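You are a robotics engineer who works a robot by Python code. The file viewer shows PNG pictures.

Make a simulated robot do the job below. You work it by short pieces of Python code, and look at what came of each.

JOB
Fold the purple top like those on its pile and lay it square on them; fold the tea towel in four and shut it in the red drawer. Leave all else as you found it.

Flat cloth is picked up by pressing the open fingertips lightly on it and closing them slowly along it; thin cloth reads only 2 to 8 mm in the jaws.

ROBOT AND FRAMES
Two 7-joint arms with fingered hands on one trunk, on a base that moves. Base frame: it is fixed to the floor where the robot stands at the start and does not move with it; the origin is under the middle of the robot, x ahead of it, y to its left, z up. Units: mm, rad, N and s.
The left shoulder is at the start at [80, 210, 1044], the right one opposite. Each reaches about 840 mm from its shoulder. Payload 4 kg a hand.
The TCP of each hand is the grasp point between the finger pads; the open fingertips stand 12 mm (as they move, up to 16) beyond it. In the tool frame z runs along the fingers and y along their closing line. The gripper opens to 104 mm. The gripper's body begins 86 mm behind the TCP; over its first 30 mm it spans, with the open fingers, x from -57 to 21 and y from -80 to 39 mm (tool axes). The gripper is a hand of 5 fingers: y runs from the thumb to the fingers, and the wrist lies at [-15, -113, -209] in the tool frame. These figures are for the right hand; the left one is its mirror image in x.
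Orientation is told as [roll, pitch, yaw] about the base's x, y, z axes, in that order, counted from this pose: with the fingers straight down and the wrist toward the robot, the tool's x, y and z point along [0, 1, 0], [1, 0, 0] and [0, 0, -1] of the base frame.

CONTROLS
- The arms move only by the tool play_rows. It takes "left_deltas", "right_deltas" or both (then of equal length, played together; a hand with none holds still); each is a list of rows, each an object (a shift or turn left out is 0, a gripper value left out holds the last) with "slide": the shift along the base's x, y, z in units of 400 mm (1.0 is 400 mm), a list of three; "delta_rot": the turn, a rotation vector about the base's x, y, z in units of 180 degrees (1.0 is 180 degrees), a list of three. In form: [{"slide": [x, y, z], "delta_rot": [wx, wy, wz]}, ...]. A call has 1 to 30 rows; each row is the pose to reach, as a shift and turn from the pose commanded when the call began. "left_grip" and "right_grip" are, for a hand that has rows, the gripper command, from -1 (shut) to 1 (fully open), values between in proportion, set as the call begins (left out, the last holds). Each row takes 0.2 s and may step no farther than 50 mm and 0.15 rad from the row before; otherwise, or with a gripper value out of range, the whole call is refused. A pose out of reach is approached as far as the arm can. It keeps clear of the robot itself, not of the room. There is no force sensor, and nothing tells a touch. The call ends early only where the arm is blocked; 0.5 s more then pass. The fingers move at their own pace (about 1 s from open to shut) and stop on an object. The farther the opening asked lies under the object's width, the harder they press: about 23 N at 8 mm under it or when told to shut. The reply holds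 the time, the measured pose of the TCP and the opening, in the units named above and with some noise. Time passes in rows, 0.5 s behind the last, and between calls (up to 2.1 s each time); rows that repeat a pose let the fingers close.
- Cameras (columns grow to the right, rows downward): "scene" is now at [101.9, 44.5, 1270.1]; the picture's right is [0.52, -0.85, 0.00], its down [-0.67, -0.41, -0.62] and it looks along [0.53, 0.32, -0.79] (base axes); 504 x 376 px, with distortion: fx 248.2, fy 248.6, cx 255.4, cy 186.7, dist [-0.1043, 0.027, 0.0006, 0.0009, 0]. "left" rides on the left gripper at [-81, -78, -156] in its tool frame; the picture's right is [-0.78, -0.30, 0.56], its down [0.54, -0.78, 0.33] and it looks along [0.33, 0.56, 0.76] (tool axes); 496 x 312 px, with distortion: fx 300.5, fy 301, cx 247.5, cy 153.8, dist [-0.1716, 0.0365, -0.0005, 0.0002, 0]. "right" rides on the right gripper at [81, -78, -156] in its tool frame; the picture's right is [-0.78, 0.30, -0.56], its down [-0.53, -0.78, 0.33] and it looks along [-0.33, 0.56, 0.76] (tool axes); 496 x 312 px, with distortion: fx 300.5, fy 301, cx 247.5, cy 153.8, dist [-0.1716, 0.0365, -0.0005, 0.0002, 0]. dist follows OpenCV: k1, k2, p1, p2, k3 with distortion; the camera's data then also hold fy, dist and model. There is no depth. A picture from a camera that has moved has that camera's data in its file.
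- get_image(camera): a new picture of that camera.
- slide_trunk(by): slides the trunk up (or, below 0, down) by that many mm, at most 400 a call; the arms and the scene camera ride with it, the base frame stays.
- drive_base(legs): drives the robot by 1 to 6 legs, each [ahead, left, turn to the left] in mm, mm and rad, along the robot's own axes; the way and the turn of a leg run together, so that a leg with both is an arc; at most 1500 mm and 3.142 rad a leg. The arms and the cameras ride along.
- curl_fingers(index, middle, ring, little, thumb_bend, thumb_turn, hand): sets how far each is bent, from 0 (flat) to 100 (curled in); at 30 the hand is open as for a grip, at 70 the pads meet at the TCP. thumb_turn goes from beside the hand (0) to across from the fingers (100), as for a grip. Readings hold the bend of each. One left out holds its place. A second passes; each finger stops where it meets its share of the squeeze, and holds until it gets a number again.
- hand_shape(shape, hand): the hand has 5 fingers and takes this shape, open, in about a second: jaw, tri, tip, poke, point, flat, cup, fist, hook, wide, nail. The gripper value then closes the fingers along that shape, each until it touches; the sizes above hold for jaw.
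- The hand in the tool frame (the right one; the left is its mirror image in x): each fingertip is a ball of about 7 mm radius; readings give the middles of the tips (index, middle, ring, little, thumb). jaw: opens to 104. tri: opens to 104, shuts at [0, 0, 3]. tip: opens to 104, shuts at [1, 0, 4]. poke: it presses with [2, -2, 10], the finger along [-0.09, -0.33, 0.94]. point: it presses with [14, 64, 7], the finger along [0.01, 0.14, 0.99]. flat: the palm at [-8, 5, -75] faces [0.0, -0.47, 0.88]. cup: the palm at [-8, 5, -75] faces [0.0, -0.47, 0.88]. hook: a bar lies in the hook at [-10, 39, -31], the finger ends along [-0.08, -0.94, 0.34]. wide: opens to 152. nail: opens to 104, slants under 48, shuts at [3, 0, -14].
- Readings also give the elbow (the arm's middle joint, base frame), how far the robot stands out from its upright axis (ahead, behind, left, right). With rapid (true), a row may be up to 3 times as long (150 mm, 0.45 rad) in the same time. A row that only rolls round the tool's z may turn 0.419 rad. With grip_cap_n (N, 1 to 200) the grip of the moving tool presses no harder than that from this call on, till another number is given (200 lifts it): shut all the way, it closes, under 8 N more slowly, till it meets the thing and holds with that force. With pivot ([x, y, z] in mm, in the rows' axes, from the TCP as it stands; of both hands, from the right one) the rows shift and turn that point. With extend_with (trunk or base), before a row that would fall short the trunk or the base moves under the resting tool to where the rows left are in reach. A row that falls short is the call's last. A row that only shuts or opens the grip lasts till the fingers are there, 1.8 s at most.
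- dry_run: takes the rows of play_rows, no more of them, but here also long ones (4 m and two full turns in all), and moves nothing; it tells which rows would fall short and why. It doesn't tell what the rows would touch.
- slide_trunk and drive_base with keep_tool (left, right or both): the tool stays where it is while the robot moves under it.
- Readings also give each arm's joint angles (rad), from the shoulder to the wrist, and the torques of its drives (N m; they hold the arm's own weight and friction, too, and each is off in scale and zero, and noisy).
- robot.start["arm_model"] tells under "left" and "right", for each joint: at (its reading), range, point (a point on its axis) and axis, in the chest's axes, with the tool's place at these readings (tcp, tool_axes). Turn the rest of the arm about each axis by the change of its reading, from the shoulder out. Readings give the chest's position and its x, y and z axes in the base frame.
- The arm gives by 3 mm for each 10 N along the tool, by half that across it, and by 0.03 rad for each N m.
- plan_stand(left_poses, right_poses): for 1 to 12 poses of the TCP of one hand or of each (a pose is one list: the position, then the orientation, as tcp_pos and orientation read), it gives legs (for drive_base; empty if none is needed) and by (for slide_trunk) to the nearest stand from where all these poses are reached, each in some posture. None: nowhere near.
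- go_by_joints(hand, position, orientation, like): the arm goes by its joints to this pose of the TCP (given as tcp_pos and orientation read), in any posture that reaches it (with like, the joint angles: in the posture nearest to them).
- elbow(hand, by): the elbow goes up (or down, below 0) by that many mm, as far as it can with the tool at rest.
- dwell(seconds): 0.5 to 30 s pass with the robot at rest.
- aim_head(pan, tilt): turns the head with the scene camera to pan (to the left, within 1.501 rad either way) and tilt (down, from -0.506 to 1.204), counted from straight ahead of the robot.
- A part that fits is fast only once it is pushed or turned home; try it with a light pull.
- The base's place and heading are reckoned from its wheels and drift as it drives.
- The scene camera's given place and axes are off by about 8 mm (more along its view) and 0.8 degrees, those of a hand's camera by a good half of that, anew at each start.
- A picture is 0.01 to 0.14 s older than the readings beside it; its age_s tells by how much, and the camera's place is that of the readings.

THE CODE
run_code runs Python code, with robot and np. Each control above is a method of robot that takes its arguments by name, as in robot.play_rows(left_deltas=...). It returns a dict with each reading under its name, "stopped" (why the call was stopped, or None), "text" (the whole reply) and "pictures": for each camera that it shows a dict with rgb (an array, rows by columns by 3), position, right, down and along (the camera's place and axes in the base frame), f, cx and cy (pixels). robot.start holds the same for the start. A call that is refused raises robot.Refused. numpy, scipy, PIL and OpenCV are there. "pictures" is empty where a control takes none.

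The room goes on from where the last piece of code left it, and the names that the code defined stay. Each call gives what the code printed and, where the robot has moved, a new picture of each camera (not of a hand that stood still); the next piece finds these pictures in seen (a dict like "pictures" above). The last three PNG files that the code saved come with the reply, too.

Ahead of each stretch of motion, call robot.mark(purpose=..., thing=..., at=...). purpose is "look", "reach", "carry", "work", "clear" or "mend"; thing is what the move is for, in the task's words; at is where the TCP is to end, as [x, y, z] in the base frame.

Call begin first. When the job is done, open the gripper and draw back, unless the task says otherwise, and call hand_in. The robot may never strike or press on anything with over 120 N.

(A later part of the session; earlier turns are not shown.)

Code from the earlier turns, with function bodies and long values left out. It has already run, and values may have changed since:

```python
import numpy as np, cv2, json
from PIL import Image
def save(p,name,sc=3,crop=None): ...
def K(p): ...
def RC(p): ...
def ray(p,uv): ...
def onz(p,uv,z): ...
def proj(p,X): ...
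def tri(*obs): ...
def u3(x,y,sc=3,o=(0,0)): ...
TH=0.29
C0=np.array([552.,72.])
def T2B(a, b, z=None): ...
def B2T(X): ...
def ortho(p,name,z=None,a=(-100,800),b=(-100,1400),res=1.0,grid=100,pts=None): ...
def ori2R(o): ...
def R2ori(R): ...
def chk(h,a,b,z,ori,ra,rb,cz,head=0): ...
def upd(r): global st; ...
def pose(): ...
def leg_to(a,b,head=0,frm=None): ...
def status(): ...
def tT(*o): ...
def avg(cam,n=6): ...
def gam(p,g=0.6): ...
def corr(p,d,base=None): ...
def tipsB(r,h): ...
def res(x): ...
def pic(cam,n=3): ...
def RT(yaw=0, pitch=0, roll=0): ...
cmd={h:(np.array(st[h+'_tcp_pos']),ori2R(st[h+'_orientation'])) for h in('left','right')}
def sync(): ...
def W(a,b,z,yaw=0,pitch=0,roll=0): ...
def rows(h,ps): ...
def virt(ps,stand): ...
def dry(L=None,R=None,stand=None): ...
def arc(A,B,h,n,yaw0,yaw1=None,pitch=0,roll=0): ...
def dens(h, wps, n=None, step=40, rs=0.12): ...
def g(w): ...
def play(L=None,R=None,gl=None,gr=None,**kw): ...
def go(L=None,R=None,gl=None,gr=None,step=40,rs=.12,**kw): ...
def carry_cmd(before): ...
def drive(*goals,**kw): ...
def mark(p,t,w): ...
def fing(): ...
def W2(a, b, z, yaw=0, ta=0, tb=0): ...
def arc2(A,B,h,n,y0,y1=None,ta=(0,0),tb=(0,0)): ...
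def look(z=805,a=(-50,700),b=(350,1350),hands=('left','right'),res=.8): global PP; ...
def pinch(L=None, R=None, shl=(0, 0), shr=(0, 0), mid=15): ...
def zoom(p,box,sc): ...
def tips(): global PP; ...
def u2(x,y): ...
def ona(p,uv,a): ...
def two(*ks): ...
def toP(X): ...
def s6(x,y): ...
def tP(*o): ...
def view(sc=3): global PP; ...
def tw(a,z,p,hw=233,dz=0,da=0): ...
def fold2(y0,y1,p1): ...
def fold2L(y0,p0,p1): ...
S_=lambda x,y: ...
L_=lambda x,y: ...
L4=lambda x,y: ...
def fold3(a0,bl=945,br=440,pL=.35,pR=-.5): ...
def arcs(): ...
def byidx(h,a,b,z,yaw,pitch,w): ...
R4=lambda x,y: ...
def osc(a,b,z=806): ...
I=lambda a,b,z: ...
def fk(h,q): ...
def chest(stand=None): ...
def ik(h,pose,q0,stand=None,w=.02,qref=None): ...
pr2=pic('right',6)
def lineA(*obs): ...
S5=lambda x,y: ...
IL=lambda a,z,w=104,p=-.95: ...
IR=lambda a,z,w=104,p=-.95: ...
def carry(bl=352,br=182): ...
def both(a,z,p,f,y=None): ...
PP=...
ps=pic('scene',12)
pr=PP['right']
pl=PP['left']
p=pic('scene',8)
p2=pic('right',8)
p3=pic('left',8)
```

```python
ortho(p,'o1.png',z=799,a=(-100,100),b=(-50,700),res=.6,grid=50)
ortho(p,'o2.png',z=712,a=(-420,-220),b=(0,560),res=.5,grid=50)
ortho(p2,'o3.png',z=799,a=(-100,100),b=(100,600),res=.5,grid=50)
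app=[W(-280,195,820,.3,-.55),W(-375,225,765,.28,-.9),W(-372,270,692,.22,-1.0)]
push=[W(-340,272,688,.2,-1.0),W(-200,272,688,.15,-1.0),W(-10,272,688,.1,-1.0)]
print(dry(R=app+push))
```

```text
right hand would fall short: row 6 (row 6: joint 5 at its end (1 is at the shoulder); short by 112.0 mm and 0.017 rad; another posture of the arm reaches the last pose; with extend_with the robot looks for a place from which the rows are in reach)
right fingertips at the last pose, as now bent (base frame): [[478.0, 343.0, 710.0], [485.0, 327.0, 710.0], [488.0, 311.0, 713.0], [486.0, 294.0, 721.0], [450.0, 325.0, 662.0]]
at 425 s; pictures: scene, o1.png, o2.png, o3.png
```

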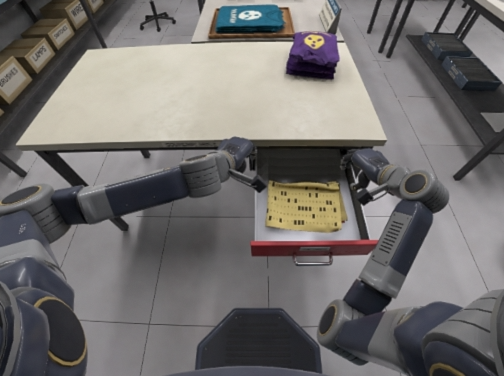

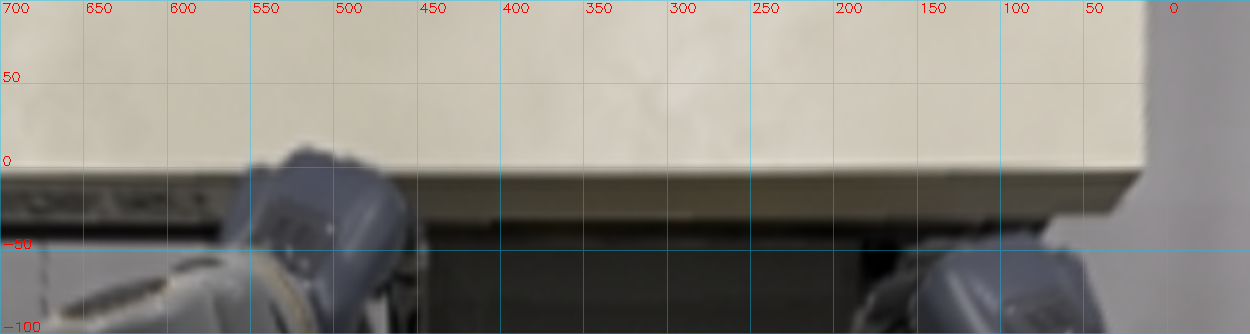

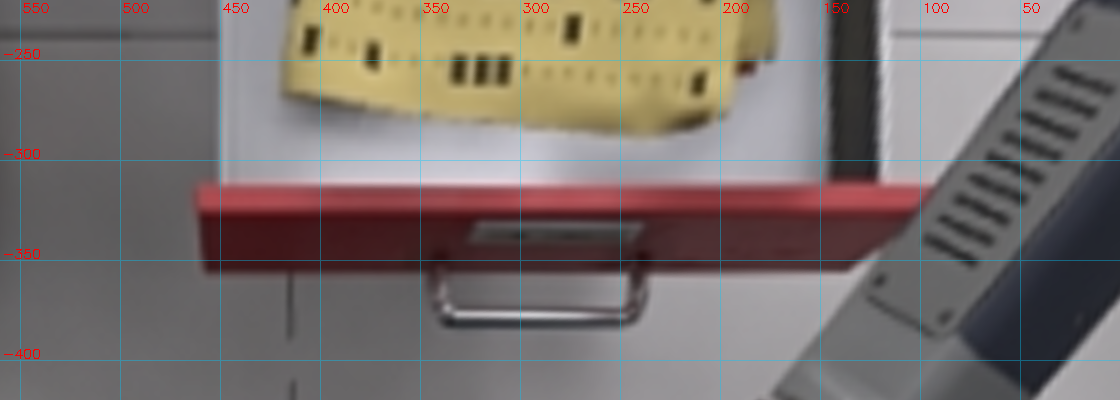

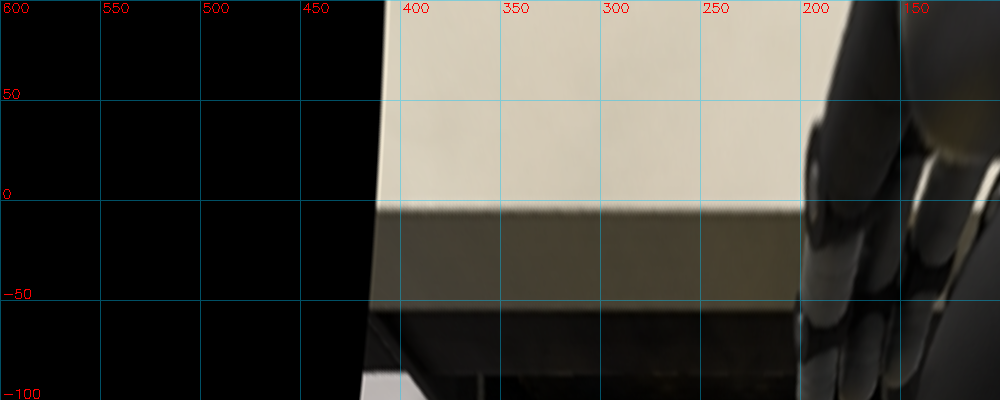

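```python
def test(app,push):
    a=dens('right',app)
    old=cmd['right']; cmd['right']=a[-1]; b=dens('right',push,step=40); cmd['right']=old
    t=dry(R=a+b); return len(a),len(b),t[:170].replace('\n',' | ')
print(test(app,push))
for bb,yw in ((240,.25),(250,.25),(250,.35),(260,.4),(230,.2),(270,.5),(270,.3)):
    ap=[W(-280,190,830,.3,-.5),W(-385,210,770,.3,-.9),W(-378,bb,690,yw,-1.0)]
    pu=[W(-200,bb+5,688,yw-.1,-1.0),W(-12,bb+5,688,yw-.15,-1.0)]
    print(bb,yw,test(ap,pu))
```

```text
(8, 10, "right hand would fall short: row 16, 17, 18 (row 16: the arm can't take that pose from this posture; short by 35.0 mm and 0.017 rad; another posture of the arm reaches th")
240 0.25 (9, 10, 'every row is in reach | right fingertips at the last pose, as now bent (base frame): [[484.0, 317.0, 710.0], [491.0, 301.0, 710.0], [494.0, 285.0, 713.0], [492.0, 268.0, 72')
250 0.25 (9, 10, 'every row is in reach | right fingertips at the last pose, as now bent (base frame): [[481.0, 326.0, 710.0], [488.0, 310.0, 710.0], [491.0, 295.0, 713.0], [489.0, 277.0, 72')
250 0.35 (9, 10, 'every row is in reach | right fingertips at the last pose, as now bent (base frame): [[480.0, 328.0, 710.0], [488.0, 313.0, 710.0], [493.0, 297.0, 713.0], [492.0, 280.0, 72')
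260 0.4 (9, 10, 'every row is in reach | right fingertips at the last pose, as now bent (base frame): [[476.0, 338.0, 710.0], [485.0, 323.0, 710.0], [491.0, 308.0, 713.0], [491.0, 291.0, 72')
230 0.2 (9, 10, 'every row is in reach | right fingertips at the last pose, as now bent (base frame): [[488.0, 306.0, 710.0], [493.0, 290.0, 710.0], [496.0, 274.0, 713.0], [493.0, 257.0, 72')
270 0.5 (9, 10, 'every row is in reach | right fingertips at the last pose, as now bent (base frame): [[472.0, 349.0, 710.0], [482.0, 335.0, 710.0], [490.0, 320.0, 713.0], [491.0, 303.0, 72')
270 0.3 (9, 10, 'every row is in reach | right fingertips at the last pose, as now bent (base frame): [[475.0, 346.0, 710.0], [482.0, 331.0, 710.0], [487.0, 315.0, 713.0], [485.0, 298.0, 72')
at 425 s; pictures: scene
```

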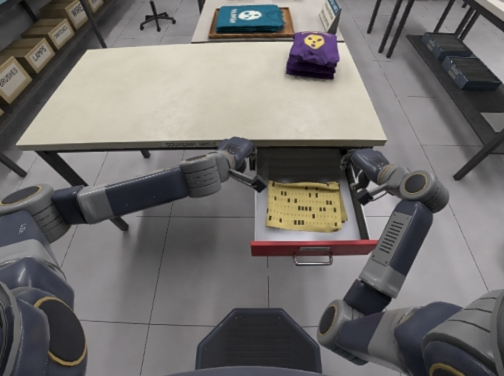

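```python
ap=[W(-280,190,830,.3,-.5),W(-385,210,770,.3,-.9),W(-378,268,688,.3,-1.0)]
pu=[W(-200,275,686,.2,-1.0),W(-12,275,686,.15,-1.0)]
print(test(ap,pu))
assert test(ap,pu)[2].startswith('every')
mark('reach','red drawer',ap[-1])
go(R=ap,gr=0,grip_cap_n=200)
status(); print(fing())
```

```text
(9, 10, 'every row is in reach | right fingertips at the last pose, as now bent (base frame): [[475.0, 346.0, 708.0], [482.0, 331.0, 708.0], [487.0, 315.0, 711.0], [485.0, 298.0, 71')
t 427.2 robot [-681.324  441.773    0.001] chest z 1152.5 out [587.0, 270.0, 453.0, 313.0]
left [-148.9  470.2  851.2] [-0.002 -0.303 -0.353] w 44.7 elb [-399.  830. 1024.] q [ 0.64  1.12 -1.75  1.8   0.26 -0.96  1.15]
right [-376.   268.5  688.8] [ 0.003 -1.001  0.297] w 0.0 elb [-778.  298.  919.] q [ 0.34 -0.62  0.16  1.33  2.33 -1.2  -2.57]
left 44.7 [[-124.0, 455.0, 856.0], [-117.0, 470.0, 856.0], [-113.0, 487.0, 860.0], [-109.0, 502.0, 872.0], [-175.0, 480.0, 839.0]] dz 1.2 tq [0.03, 9.31, 5.42, 3.24, -0.79, 0.51, -0.09]
right 0.0 [[-372.0, 275.0, 690.0], [-368.0, 260.0, 690.0], [-367.0, 243.0, 691.0], [-370.0, 227.0, 700.0], [-378.0, 268.0, 680.0]] dz 0.8 tq [-0.44, -3.22, -0.58, 4.59, 0.51, -0.96, 0.24]
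None
at 427 s; pictures: scene, right
```

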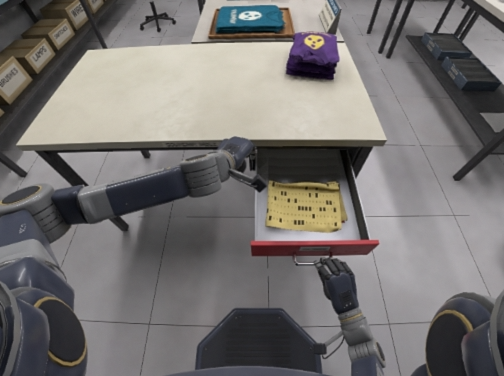

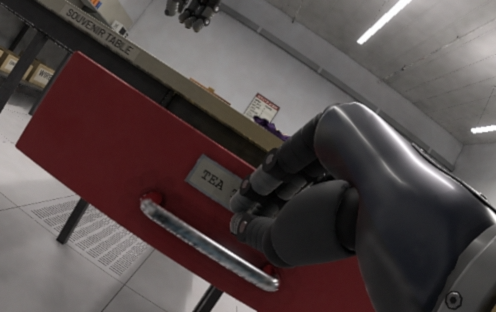

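```python
As=[-358,-344,-335,-325,-311,-292,-268,-241,-213,-185,-157,-129,-102,-78,-58,-43,-32,-24,-19,-16]
def pp(a):
    s=(a+378)/(378-12); return W(a,268+7*min(1,s*2),688-2*min(1,s*2),.3-.15*s,-1.0)
R=[pp(a) for a in As]
t=dry(R=R); print(t[:200]); assert t.startswith('every')
mark('work','red drawer',R[-1])
play(R=R)
status(); fing()
p=pic('scene',4); save(p,'s.png',5,(220,110,420,230))
p2=pic('right',4); save(gam(p2) if False else p2,'r.png',2)
p3=pic('left',4); save(p3,'l.png',2)
```

```text
every row is in reach
right fingertips at the last pose, as now bent (base frame): [[459.0, 339.0, 687.0], [466.0, 324.0, 686.0], [470.0, 308.0, 688.0], [468.0, 290.0, 697.0], [455.0, 331.0, 678.0]]
t 431.6 robot [-681.324  441.773    0.001] chest z 1151.2 out [679.0, 270.0, 453.0, 277.0]
left [-148.6  470.2  851. ] [-0.001 -0.302 -0.353] w 44.7 elb [-399.  830. 1024.] q [ 0.64  1.12 -1.75  1.8   0.26 -0.96  1.15]
right [-17.3 276.  686.8] [ 0.006 -0.998  0.153] w 0.0 elb [-506.  237.  866.] q [-0.04  0.39  0.15  0.55  2.76 -0.74 -2.89]
left 44.7 [[-124.0, 455.0, 855.0], [-117.0, 470.0, 856.0], [-113.0, 487.0, 860.0], [-109.0, 502.0, 872.0], [-175.0, 480.0, 839.0]] dz 1.0 tq [0.1, 9.66, 5.45, 3.36, -0.78, 0.44, -0.09]
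right 0.0 [[-13.0, 283.0, 687.0], [-13.0, 265.0, 686.0], [-12.0, 249.0, 689.0], [-18.0, 234.0, 698.0], [-17.0, 275.0, 685.0]] dz 0.8 tq [-0.04, 10.35, -0.6, 5.59, 0.14, -0.93, 0.11]
at 432 s; pictures: scene, right, s.png, r.png, l.png
```

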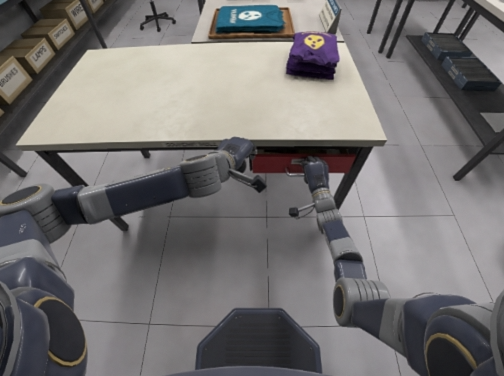

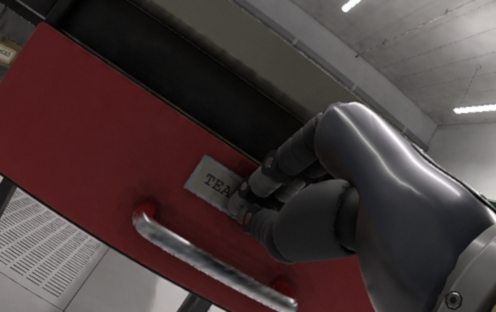

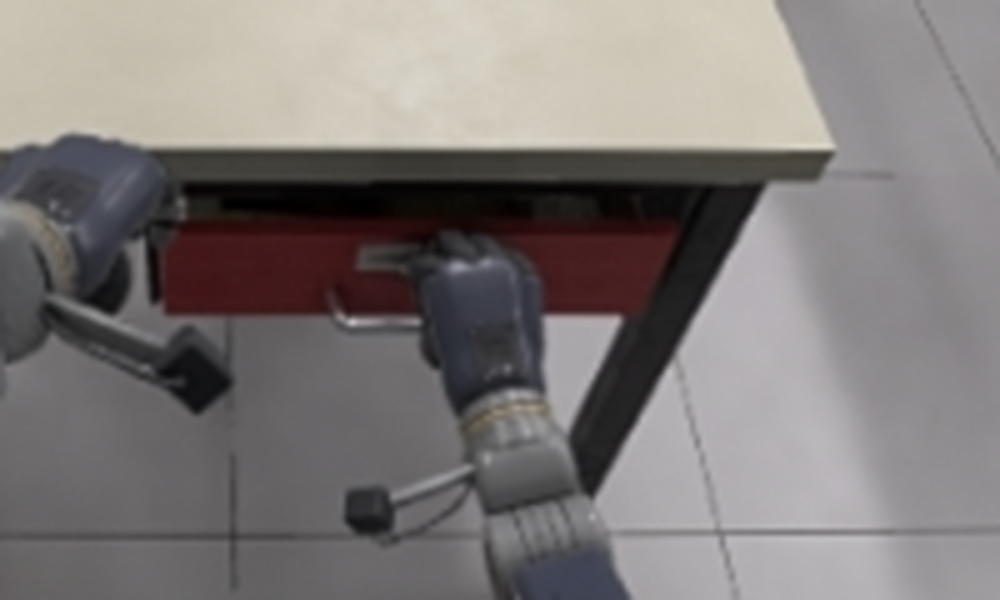

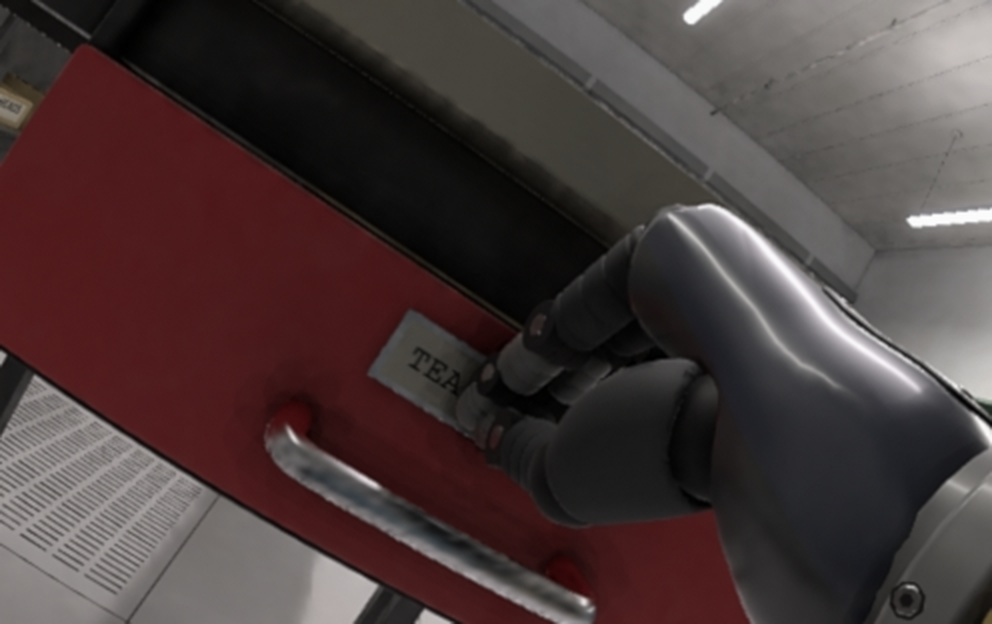

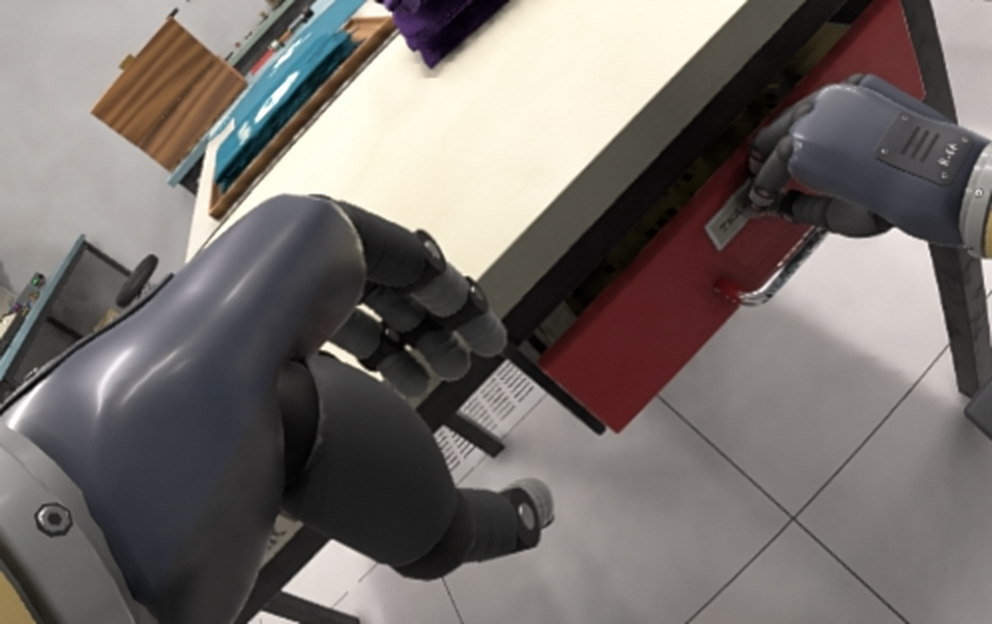

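```python
pA=p; pAl=p3
R=[pp(a) for a in (-13,-10,-8)]
t=dry(R=R); print(t[:100]); assert t.startswith('every')
mark('work','red drawer',R[-1])
play(R=R)
status(); fing()
p=pic('scene',4); save(p,'s.png',5,(220,110,420,230))
p3=pic('left',4); save(np.hstack([gam(pAl)['rgb'] if isinstance(gam(pAl),dict) else gam(pAl), gam(p3)['rgb'] if isinstance(gam(p3),dict) else gam(p3)]),'l.png',2)
```

```text
every row is in reach
right fingertips at the last pose, as now bent (base frame): [[466.0, 342.0, 6
t 432.5 robot [-681.419  441.801    0.001] chest z 1151.4 out [684.0, 270.0, 453.0, 281.0]
left [-149.2  470.1  851.4] [-0.003 -0.302 -0.354] w 44.7 elb [-399.  830. 1024.] q [ 0.64  1.12 -1.75  1.8   0.26 -0.96  1.15]
right [-11.2 276.9 688.5] [ 0.008 -1.     0.143] w 0.0 elb [-495.  252.  870.] q [-0.1   0.42  0.3   0.51  2.66 -0.75 -2.88]
left 44.7 [[-124.0, 455.0, 856.0], [-118.0, 470.0, 856.0], [-114.0, 486.0, 860.0], [-110.0, 502.0, 872.0], [-176.0, 480.0, 839.0]] dz 1.4 tq [-0.23, 9.79, 5.49, 2.92, -0.73, 0.57, -0.13]
right 0.0 [[-7.0, 284.0, 689.0], [-7.0, 266.0, 688.0], [-6.0, 250.0, 691.0], [-12.0, 235.0, 700.0], [-11.0, 276.0, 687.0]] dz 2.5 tq [-0.78, 11.76, -1.12, 6.05, 0.22, -0.69, 0.08]
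at 433 s; pictures: scene, right, s.png, l.png
```

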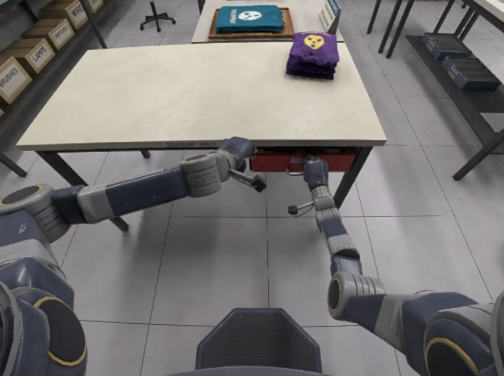

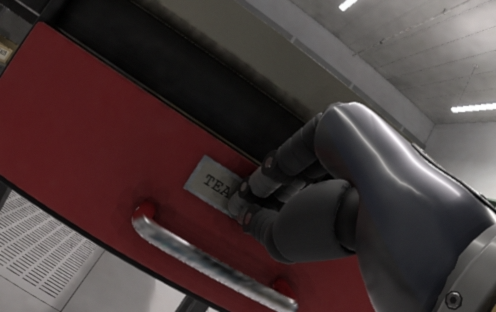

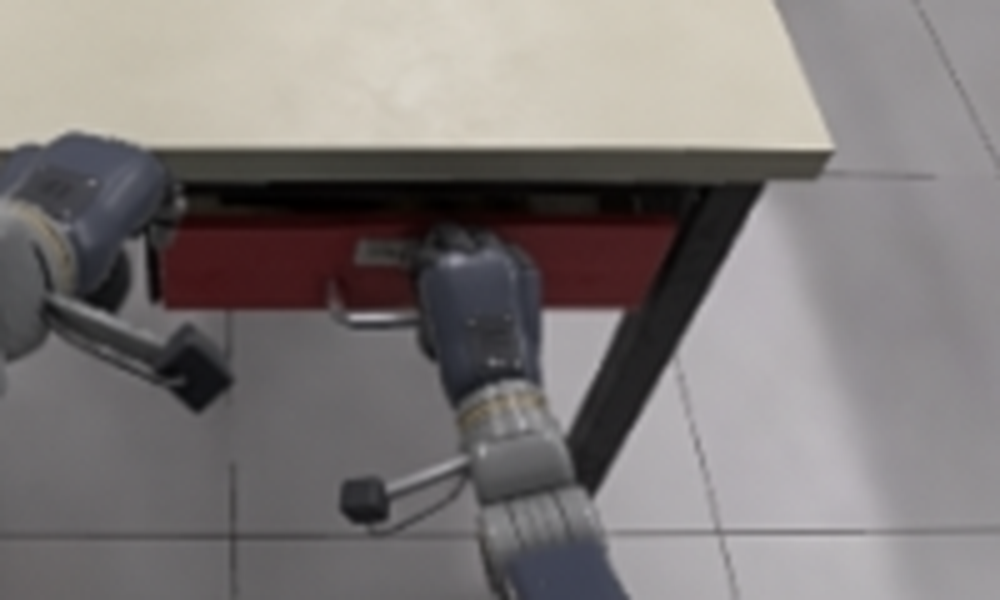

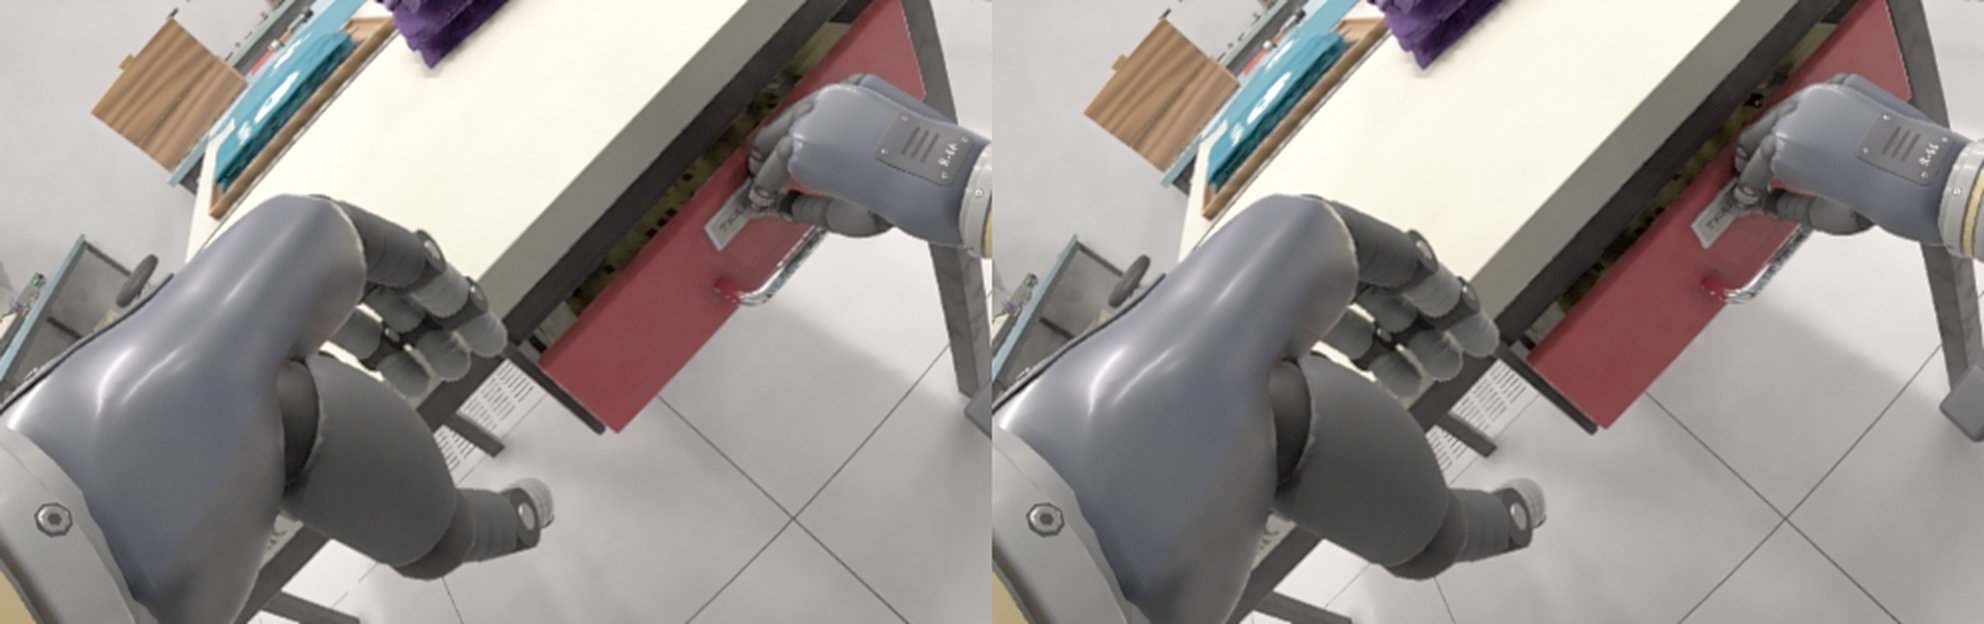

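```python
out=[]
for k,v in list(globals().items()):
    if isinstance(v,dict) and 'rgb' in v and 'position' in v:
        uv=proj(v,np.array([T2B(0,450,665)]))[0]
        im=np.asarray(v['rgb']); h,w=im.shape[:2]
        if 0<=uv[0]<w and 0<=uv[1]<h and np.dot(T2B(0,450,665)-np.array(v['position']),v['along'])>0:
            c=im[int(uv[1]),int(uv[0])]
            out.append((k,im.shape,B2T(v['position']).round(),uv.round(),np.round(c)))
for o in out: print(o)
```

```text
('p', (376, 504, 3), array([-575.,  439., 1379.]), array([255., 164.]), array([65., 23., 25.]))
('S1', (376, 504, 3), array([-234.,  425., 1420.]), array([289., 287.]), array([97., 90., 91.]))
('R1', (312, 496, 3), array([   8.,  535., 1165.]), array([102., 300.]), array([98, 94, 89], dtype=uint8))
('pl', (312, 496, 3), array([-292.,  436.,  977.]), array([297., 197.]), array([65., 64., 61.]))
('pr', (312, 496, 3), array([-311.,  230.,  957.]), array([88., 60.]), array([4., 5., 5.]))
('Sc', (376, 504, 3), array([-202.,  702., 1591.]), array([328., 281.]), array([72., 41., 42.]))
('S1c', (376, 504, 3), array([-235.,  421., 1427.]), array([291., 286.]), array([56., 30., 31.]))
('S2c', (376, 504, 3), array([-169.,  741., 1421.]), array([362., 290.]), array([132., 132., 133.]))
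('ps', (376, 504, 3), array([-573.,  438., 1379.]), array([255., 164.]), array([44., 44., 43.]))
('pr2', (312, 496, 3), array([-252.,  374.,  674.]), array([47., 96.]), array([66., 21., 22.]))
('p2', (312, 496, 3), array([-204.,  331.,  706.]), array([15., 93.]), array([80., 28., 29.]))
('p3', (312, 496, 3), array([-294.,  437.,  977.]), array([297., 196.]), array([85., 28., 30.]))
('pA', (376, 504, 3), array([-574.,  439., 1380.]), array([255., 165.]), array([66., 24., 26.]))
('pAl', (312, 496, 3), array([-293.,  437.,  976.]), array([297., 196.]), array([86., 29., 30.]))
at 433 s; pictures: none, as the robot has not moved
```

```python
def front(p,a,b=(60,540),z=(590,810),res=.5):
    bb=np.arange(b[1],b[0],-res); zz=np.arange(z[1],z[0],-res)
    Z,B=np.meshgrid(zz,bb,indexing='ij'); c,sn=np.cos(TH),np.sin(TH)
    X=np.c_[(C0[0]+a*c-B*sn).ravel(),(C0[1]+a*sn+B*c).ravel(),Z.ravel()]
    uv=proj(p,X).astype(np.float32)
    im=cv2.remap(np.asarray(p['rgb']).astype(np.uint8),uv[:,0].reshape(B.shape),uv[:,1].reshape(B.shape),cv2.INTER_CUBIC)
    return (255*(im/255.)**.5).astype(np.uint8)
pn=pic('right',6)
Image.fromarray(np.vstack([front(pr2,0),front(pn,0)])).save('f.png')
g1=(255*(np.asarray(pr2['rgb'])/255.)**.5); g2=(255*(np.asarray(pn['rgb'])/255.)**.5)
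save(g1,'a.png',3); save(g2,'b.png',3)
```

```text
at 433 s; pictures: f.png, a.png, b.png
```

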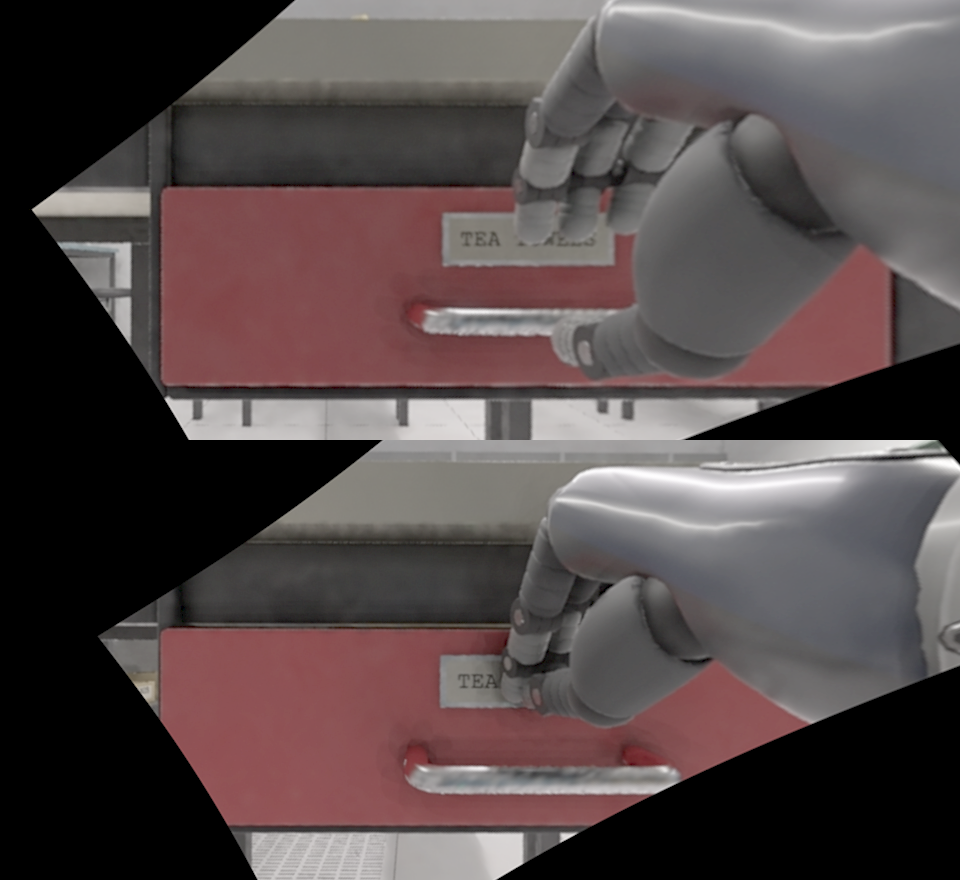

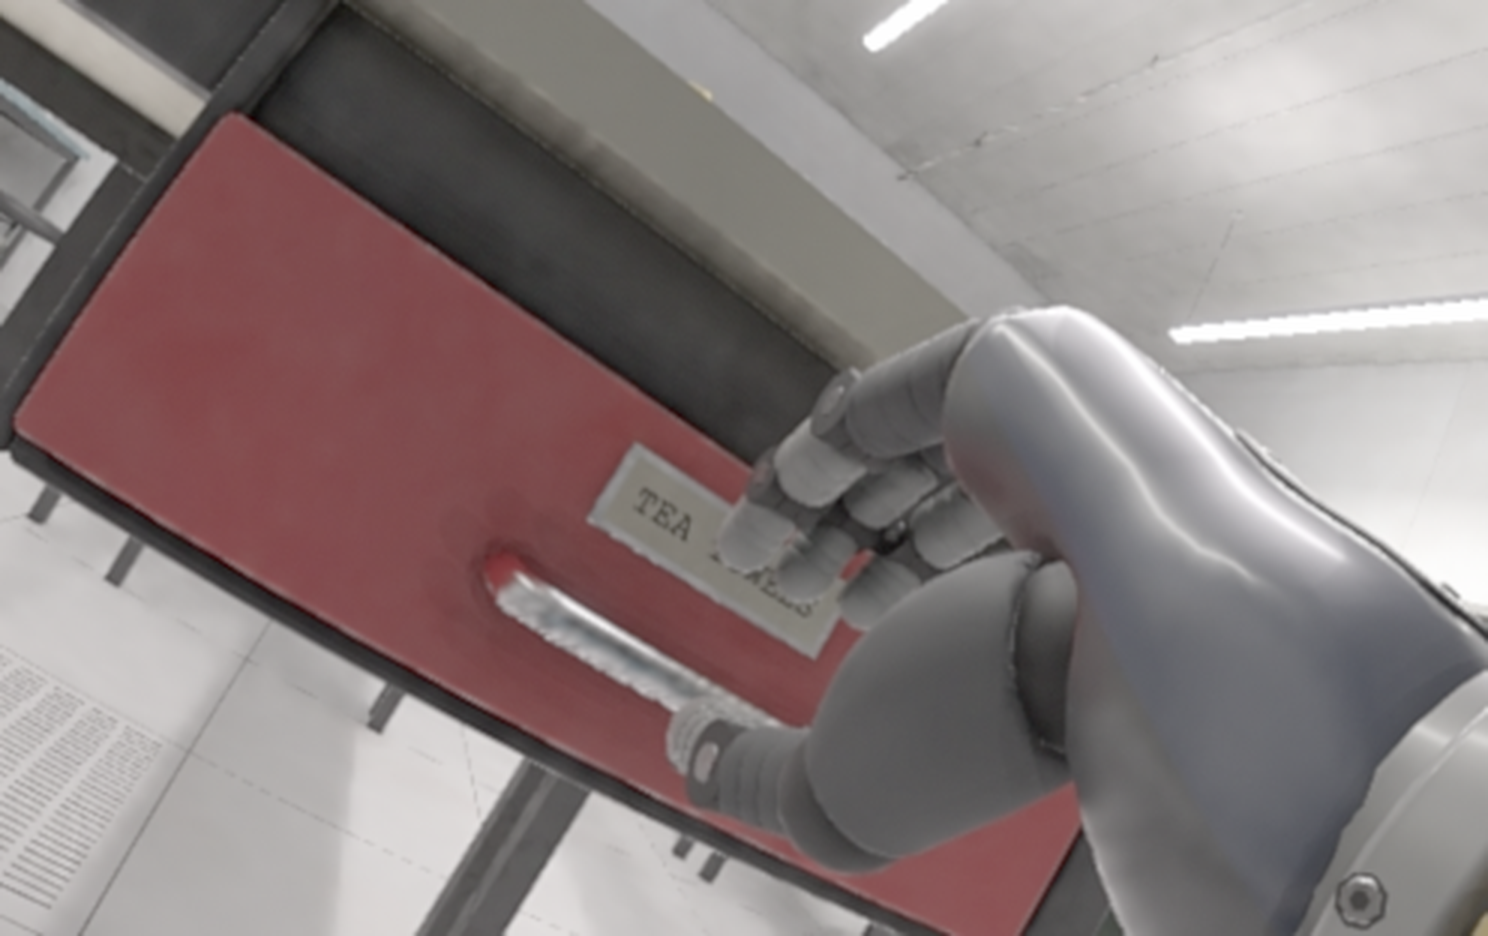

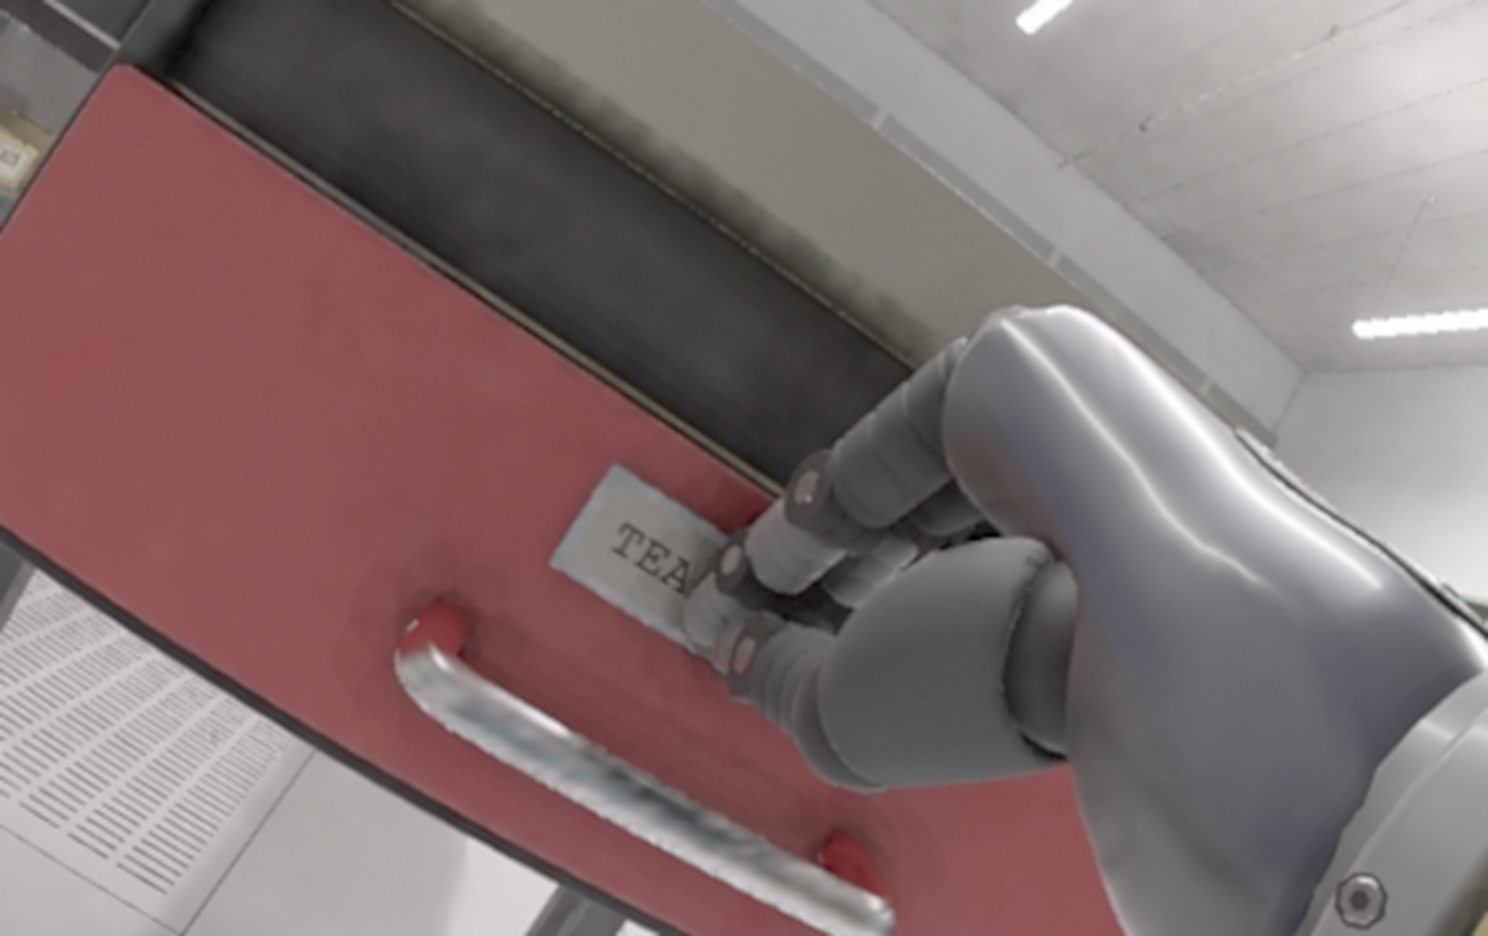

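```python
R1_=dens('right',[W(-90,270,692,.17,-1.0)],step=35)
old=cmd['right']; cmd['right']=R1_[-1]; Rend=W(-230,230,760,.25,-.9); R2_=dens('right',[Rend]); cmd['right']=old
Lend=W(-220,560,880,-.4,-.4)
t=dry(R=R1_+R2_); print(t[:200]); t2=dry(L=dens('left',[Lend])); print(t2[:200])
assert t.startswith('every') and t2.startswith('every')
mark('clear','red drawer',Rend)
play(R=R1_)
go(L=[Lend],R=[Rend],gl=104,gr=104)
status()
p=pic('scene',6); save(p,'s.png',2)
pn2=pic('right',6); Image.fromarray(np.vstack([front(pr2,0),front(pn2,0)])).save('f.png')
ortho(p,'o.png',z=880,a=(250,700),b=(-20,450),res=.5,grid=0)
```

```text
every row is in reach
right fingertips at the last pose, as now bent (base frame): [[265.0, 236.0, 760.0], [273.0, 219.0, 759.0], [280.0, 205.0, 762.0], [281.0, 188.0, 772.0], [265.0, 226.0, 759.0]]
every row is in reach
left fingertips at the last pose, as now bent (base frame): [[208.0, 536.0, 887.0], [210.0, 553.0, 887.0], [210.0, 569.0, 890.0], [209.0, 585.0, 902.0], [154.0, 548.0, 865.0]]
t 435.9 robot [-681.324  441.773    0.001] chest z 1152.6 out [534.0, 270.0, 545.0, 340.0]
left [-219.9  559.9  880.5] [-0.002 -0.396 -0.4  ] w 98.9 elb [-517.  916. 1048.] q [ 1.18  1.19 -1.97  2.16  0.15 -0.77  1.11]
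right [-229.9  231.6  760.5] [ 0.002 -0.9    0.252] w 101.4 elb [-737.  195.  891.] q [-0.29 -0.44  0.41  1.62  2.41 -0.51 -2.3 ]
at 436 s; pictures: scene, right, left, s.png, f.png, o.png
```

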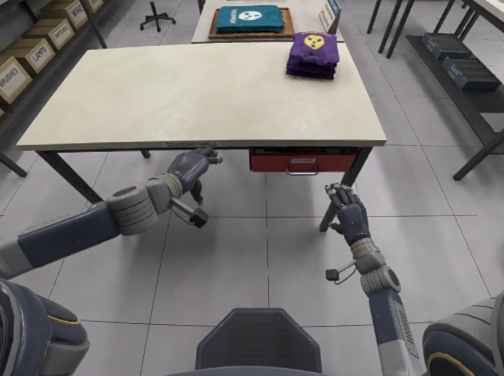

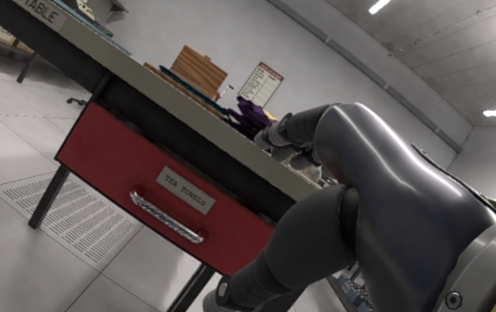

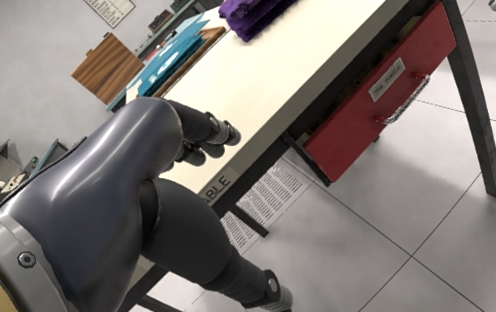

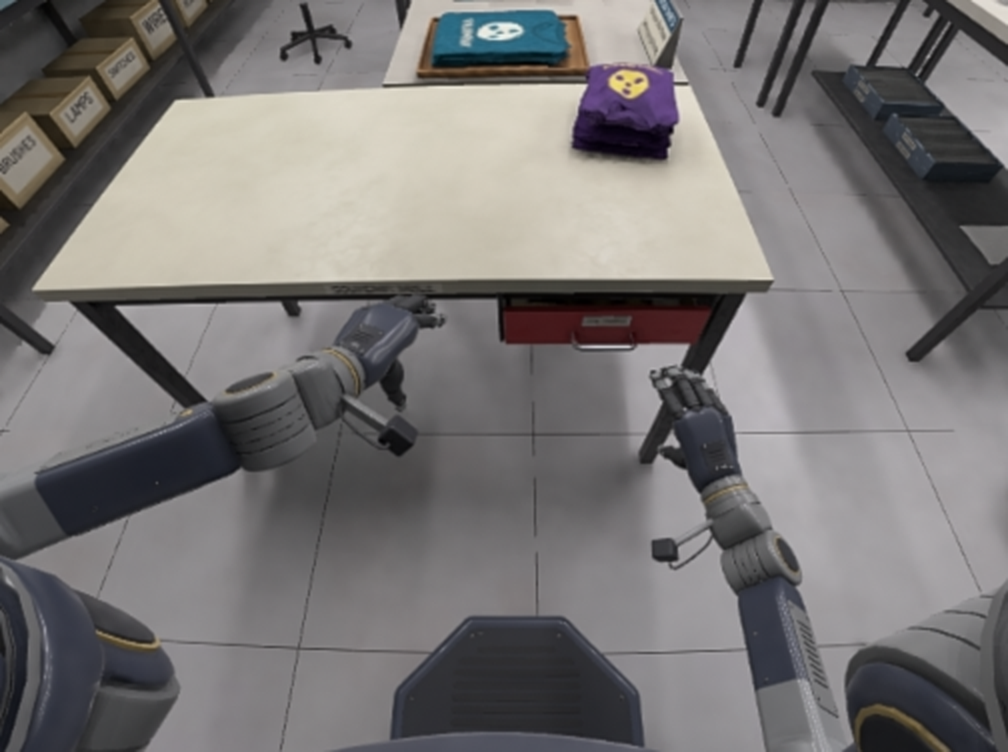

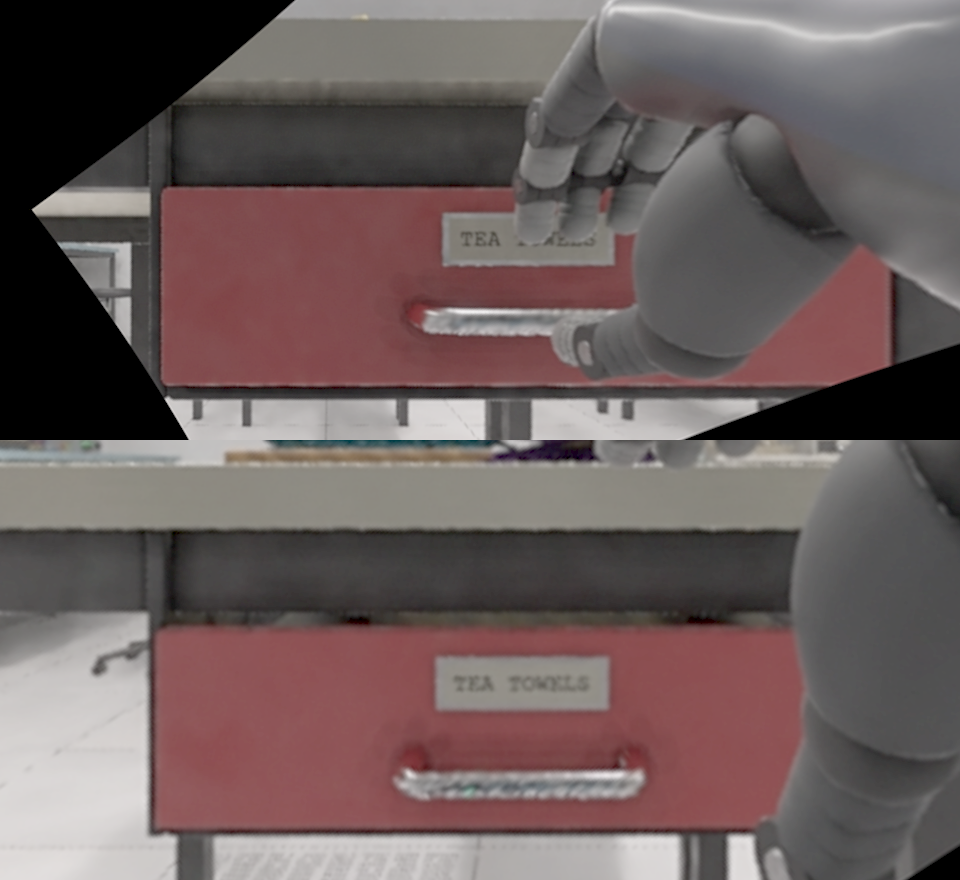

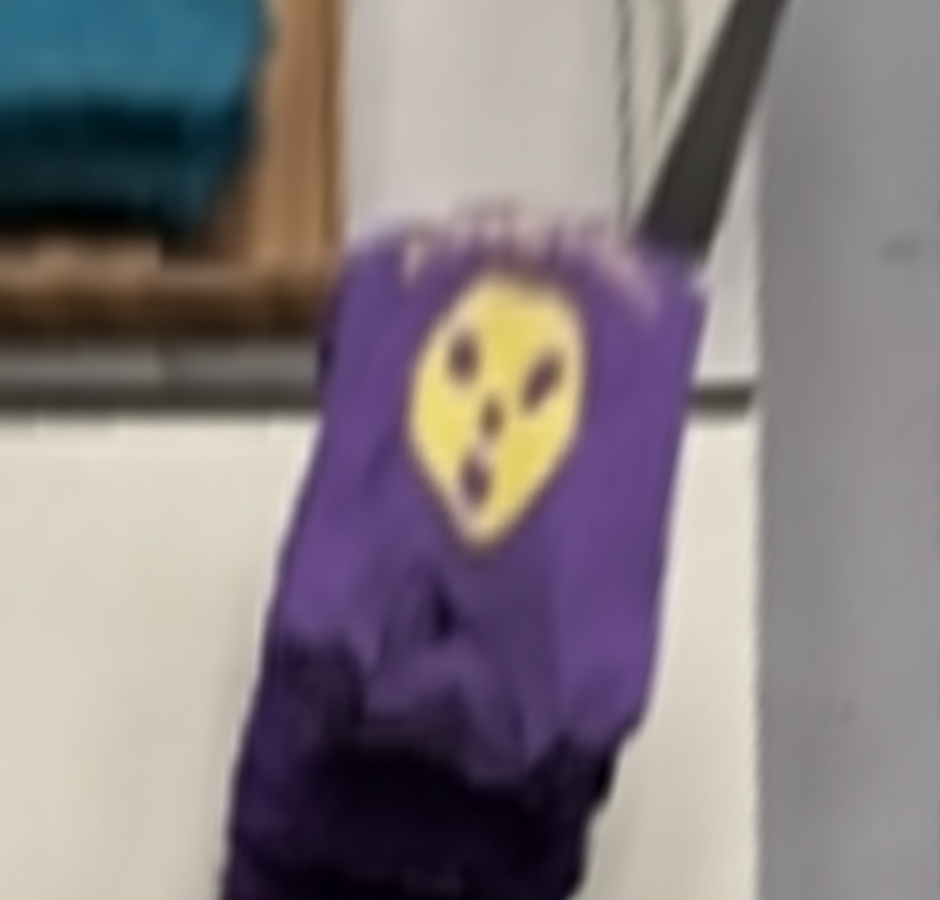

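Request:
hand_in()

```text
Handed in.
```

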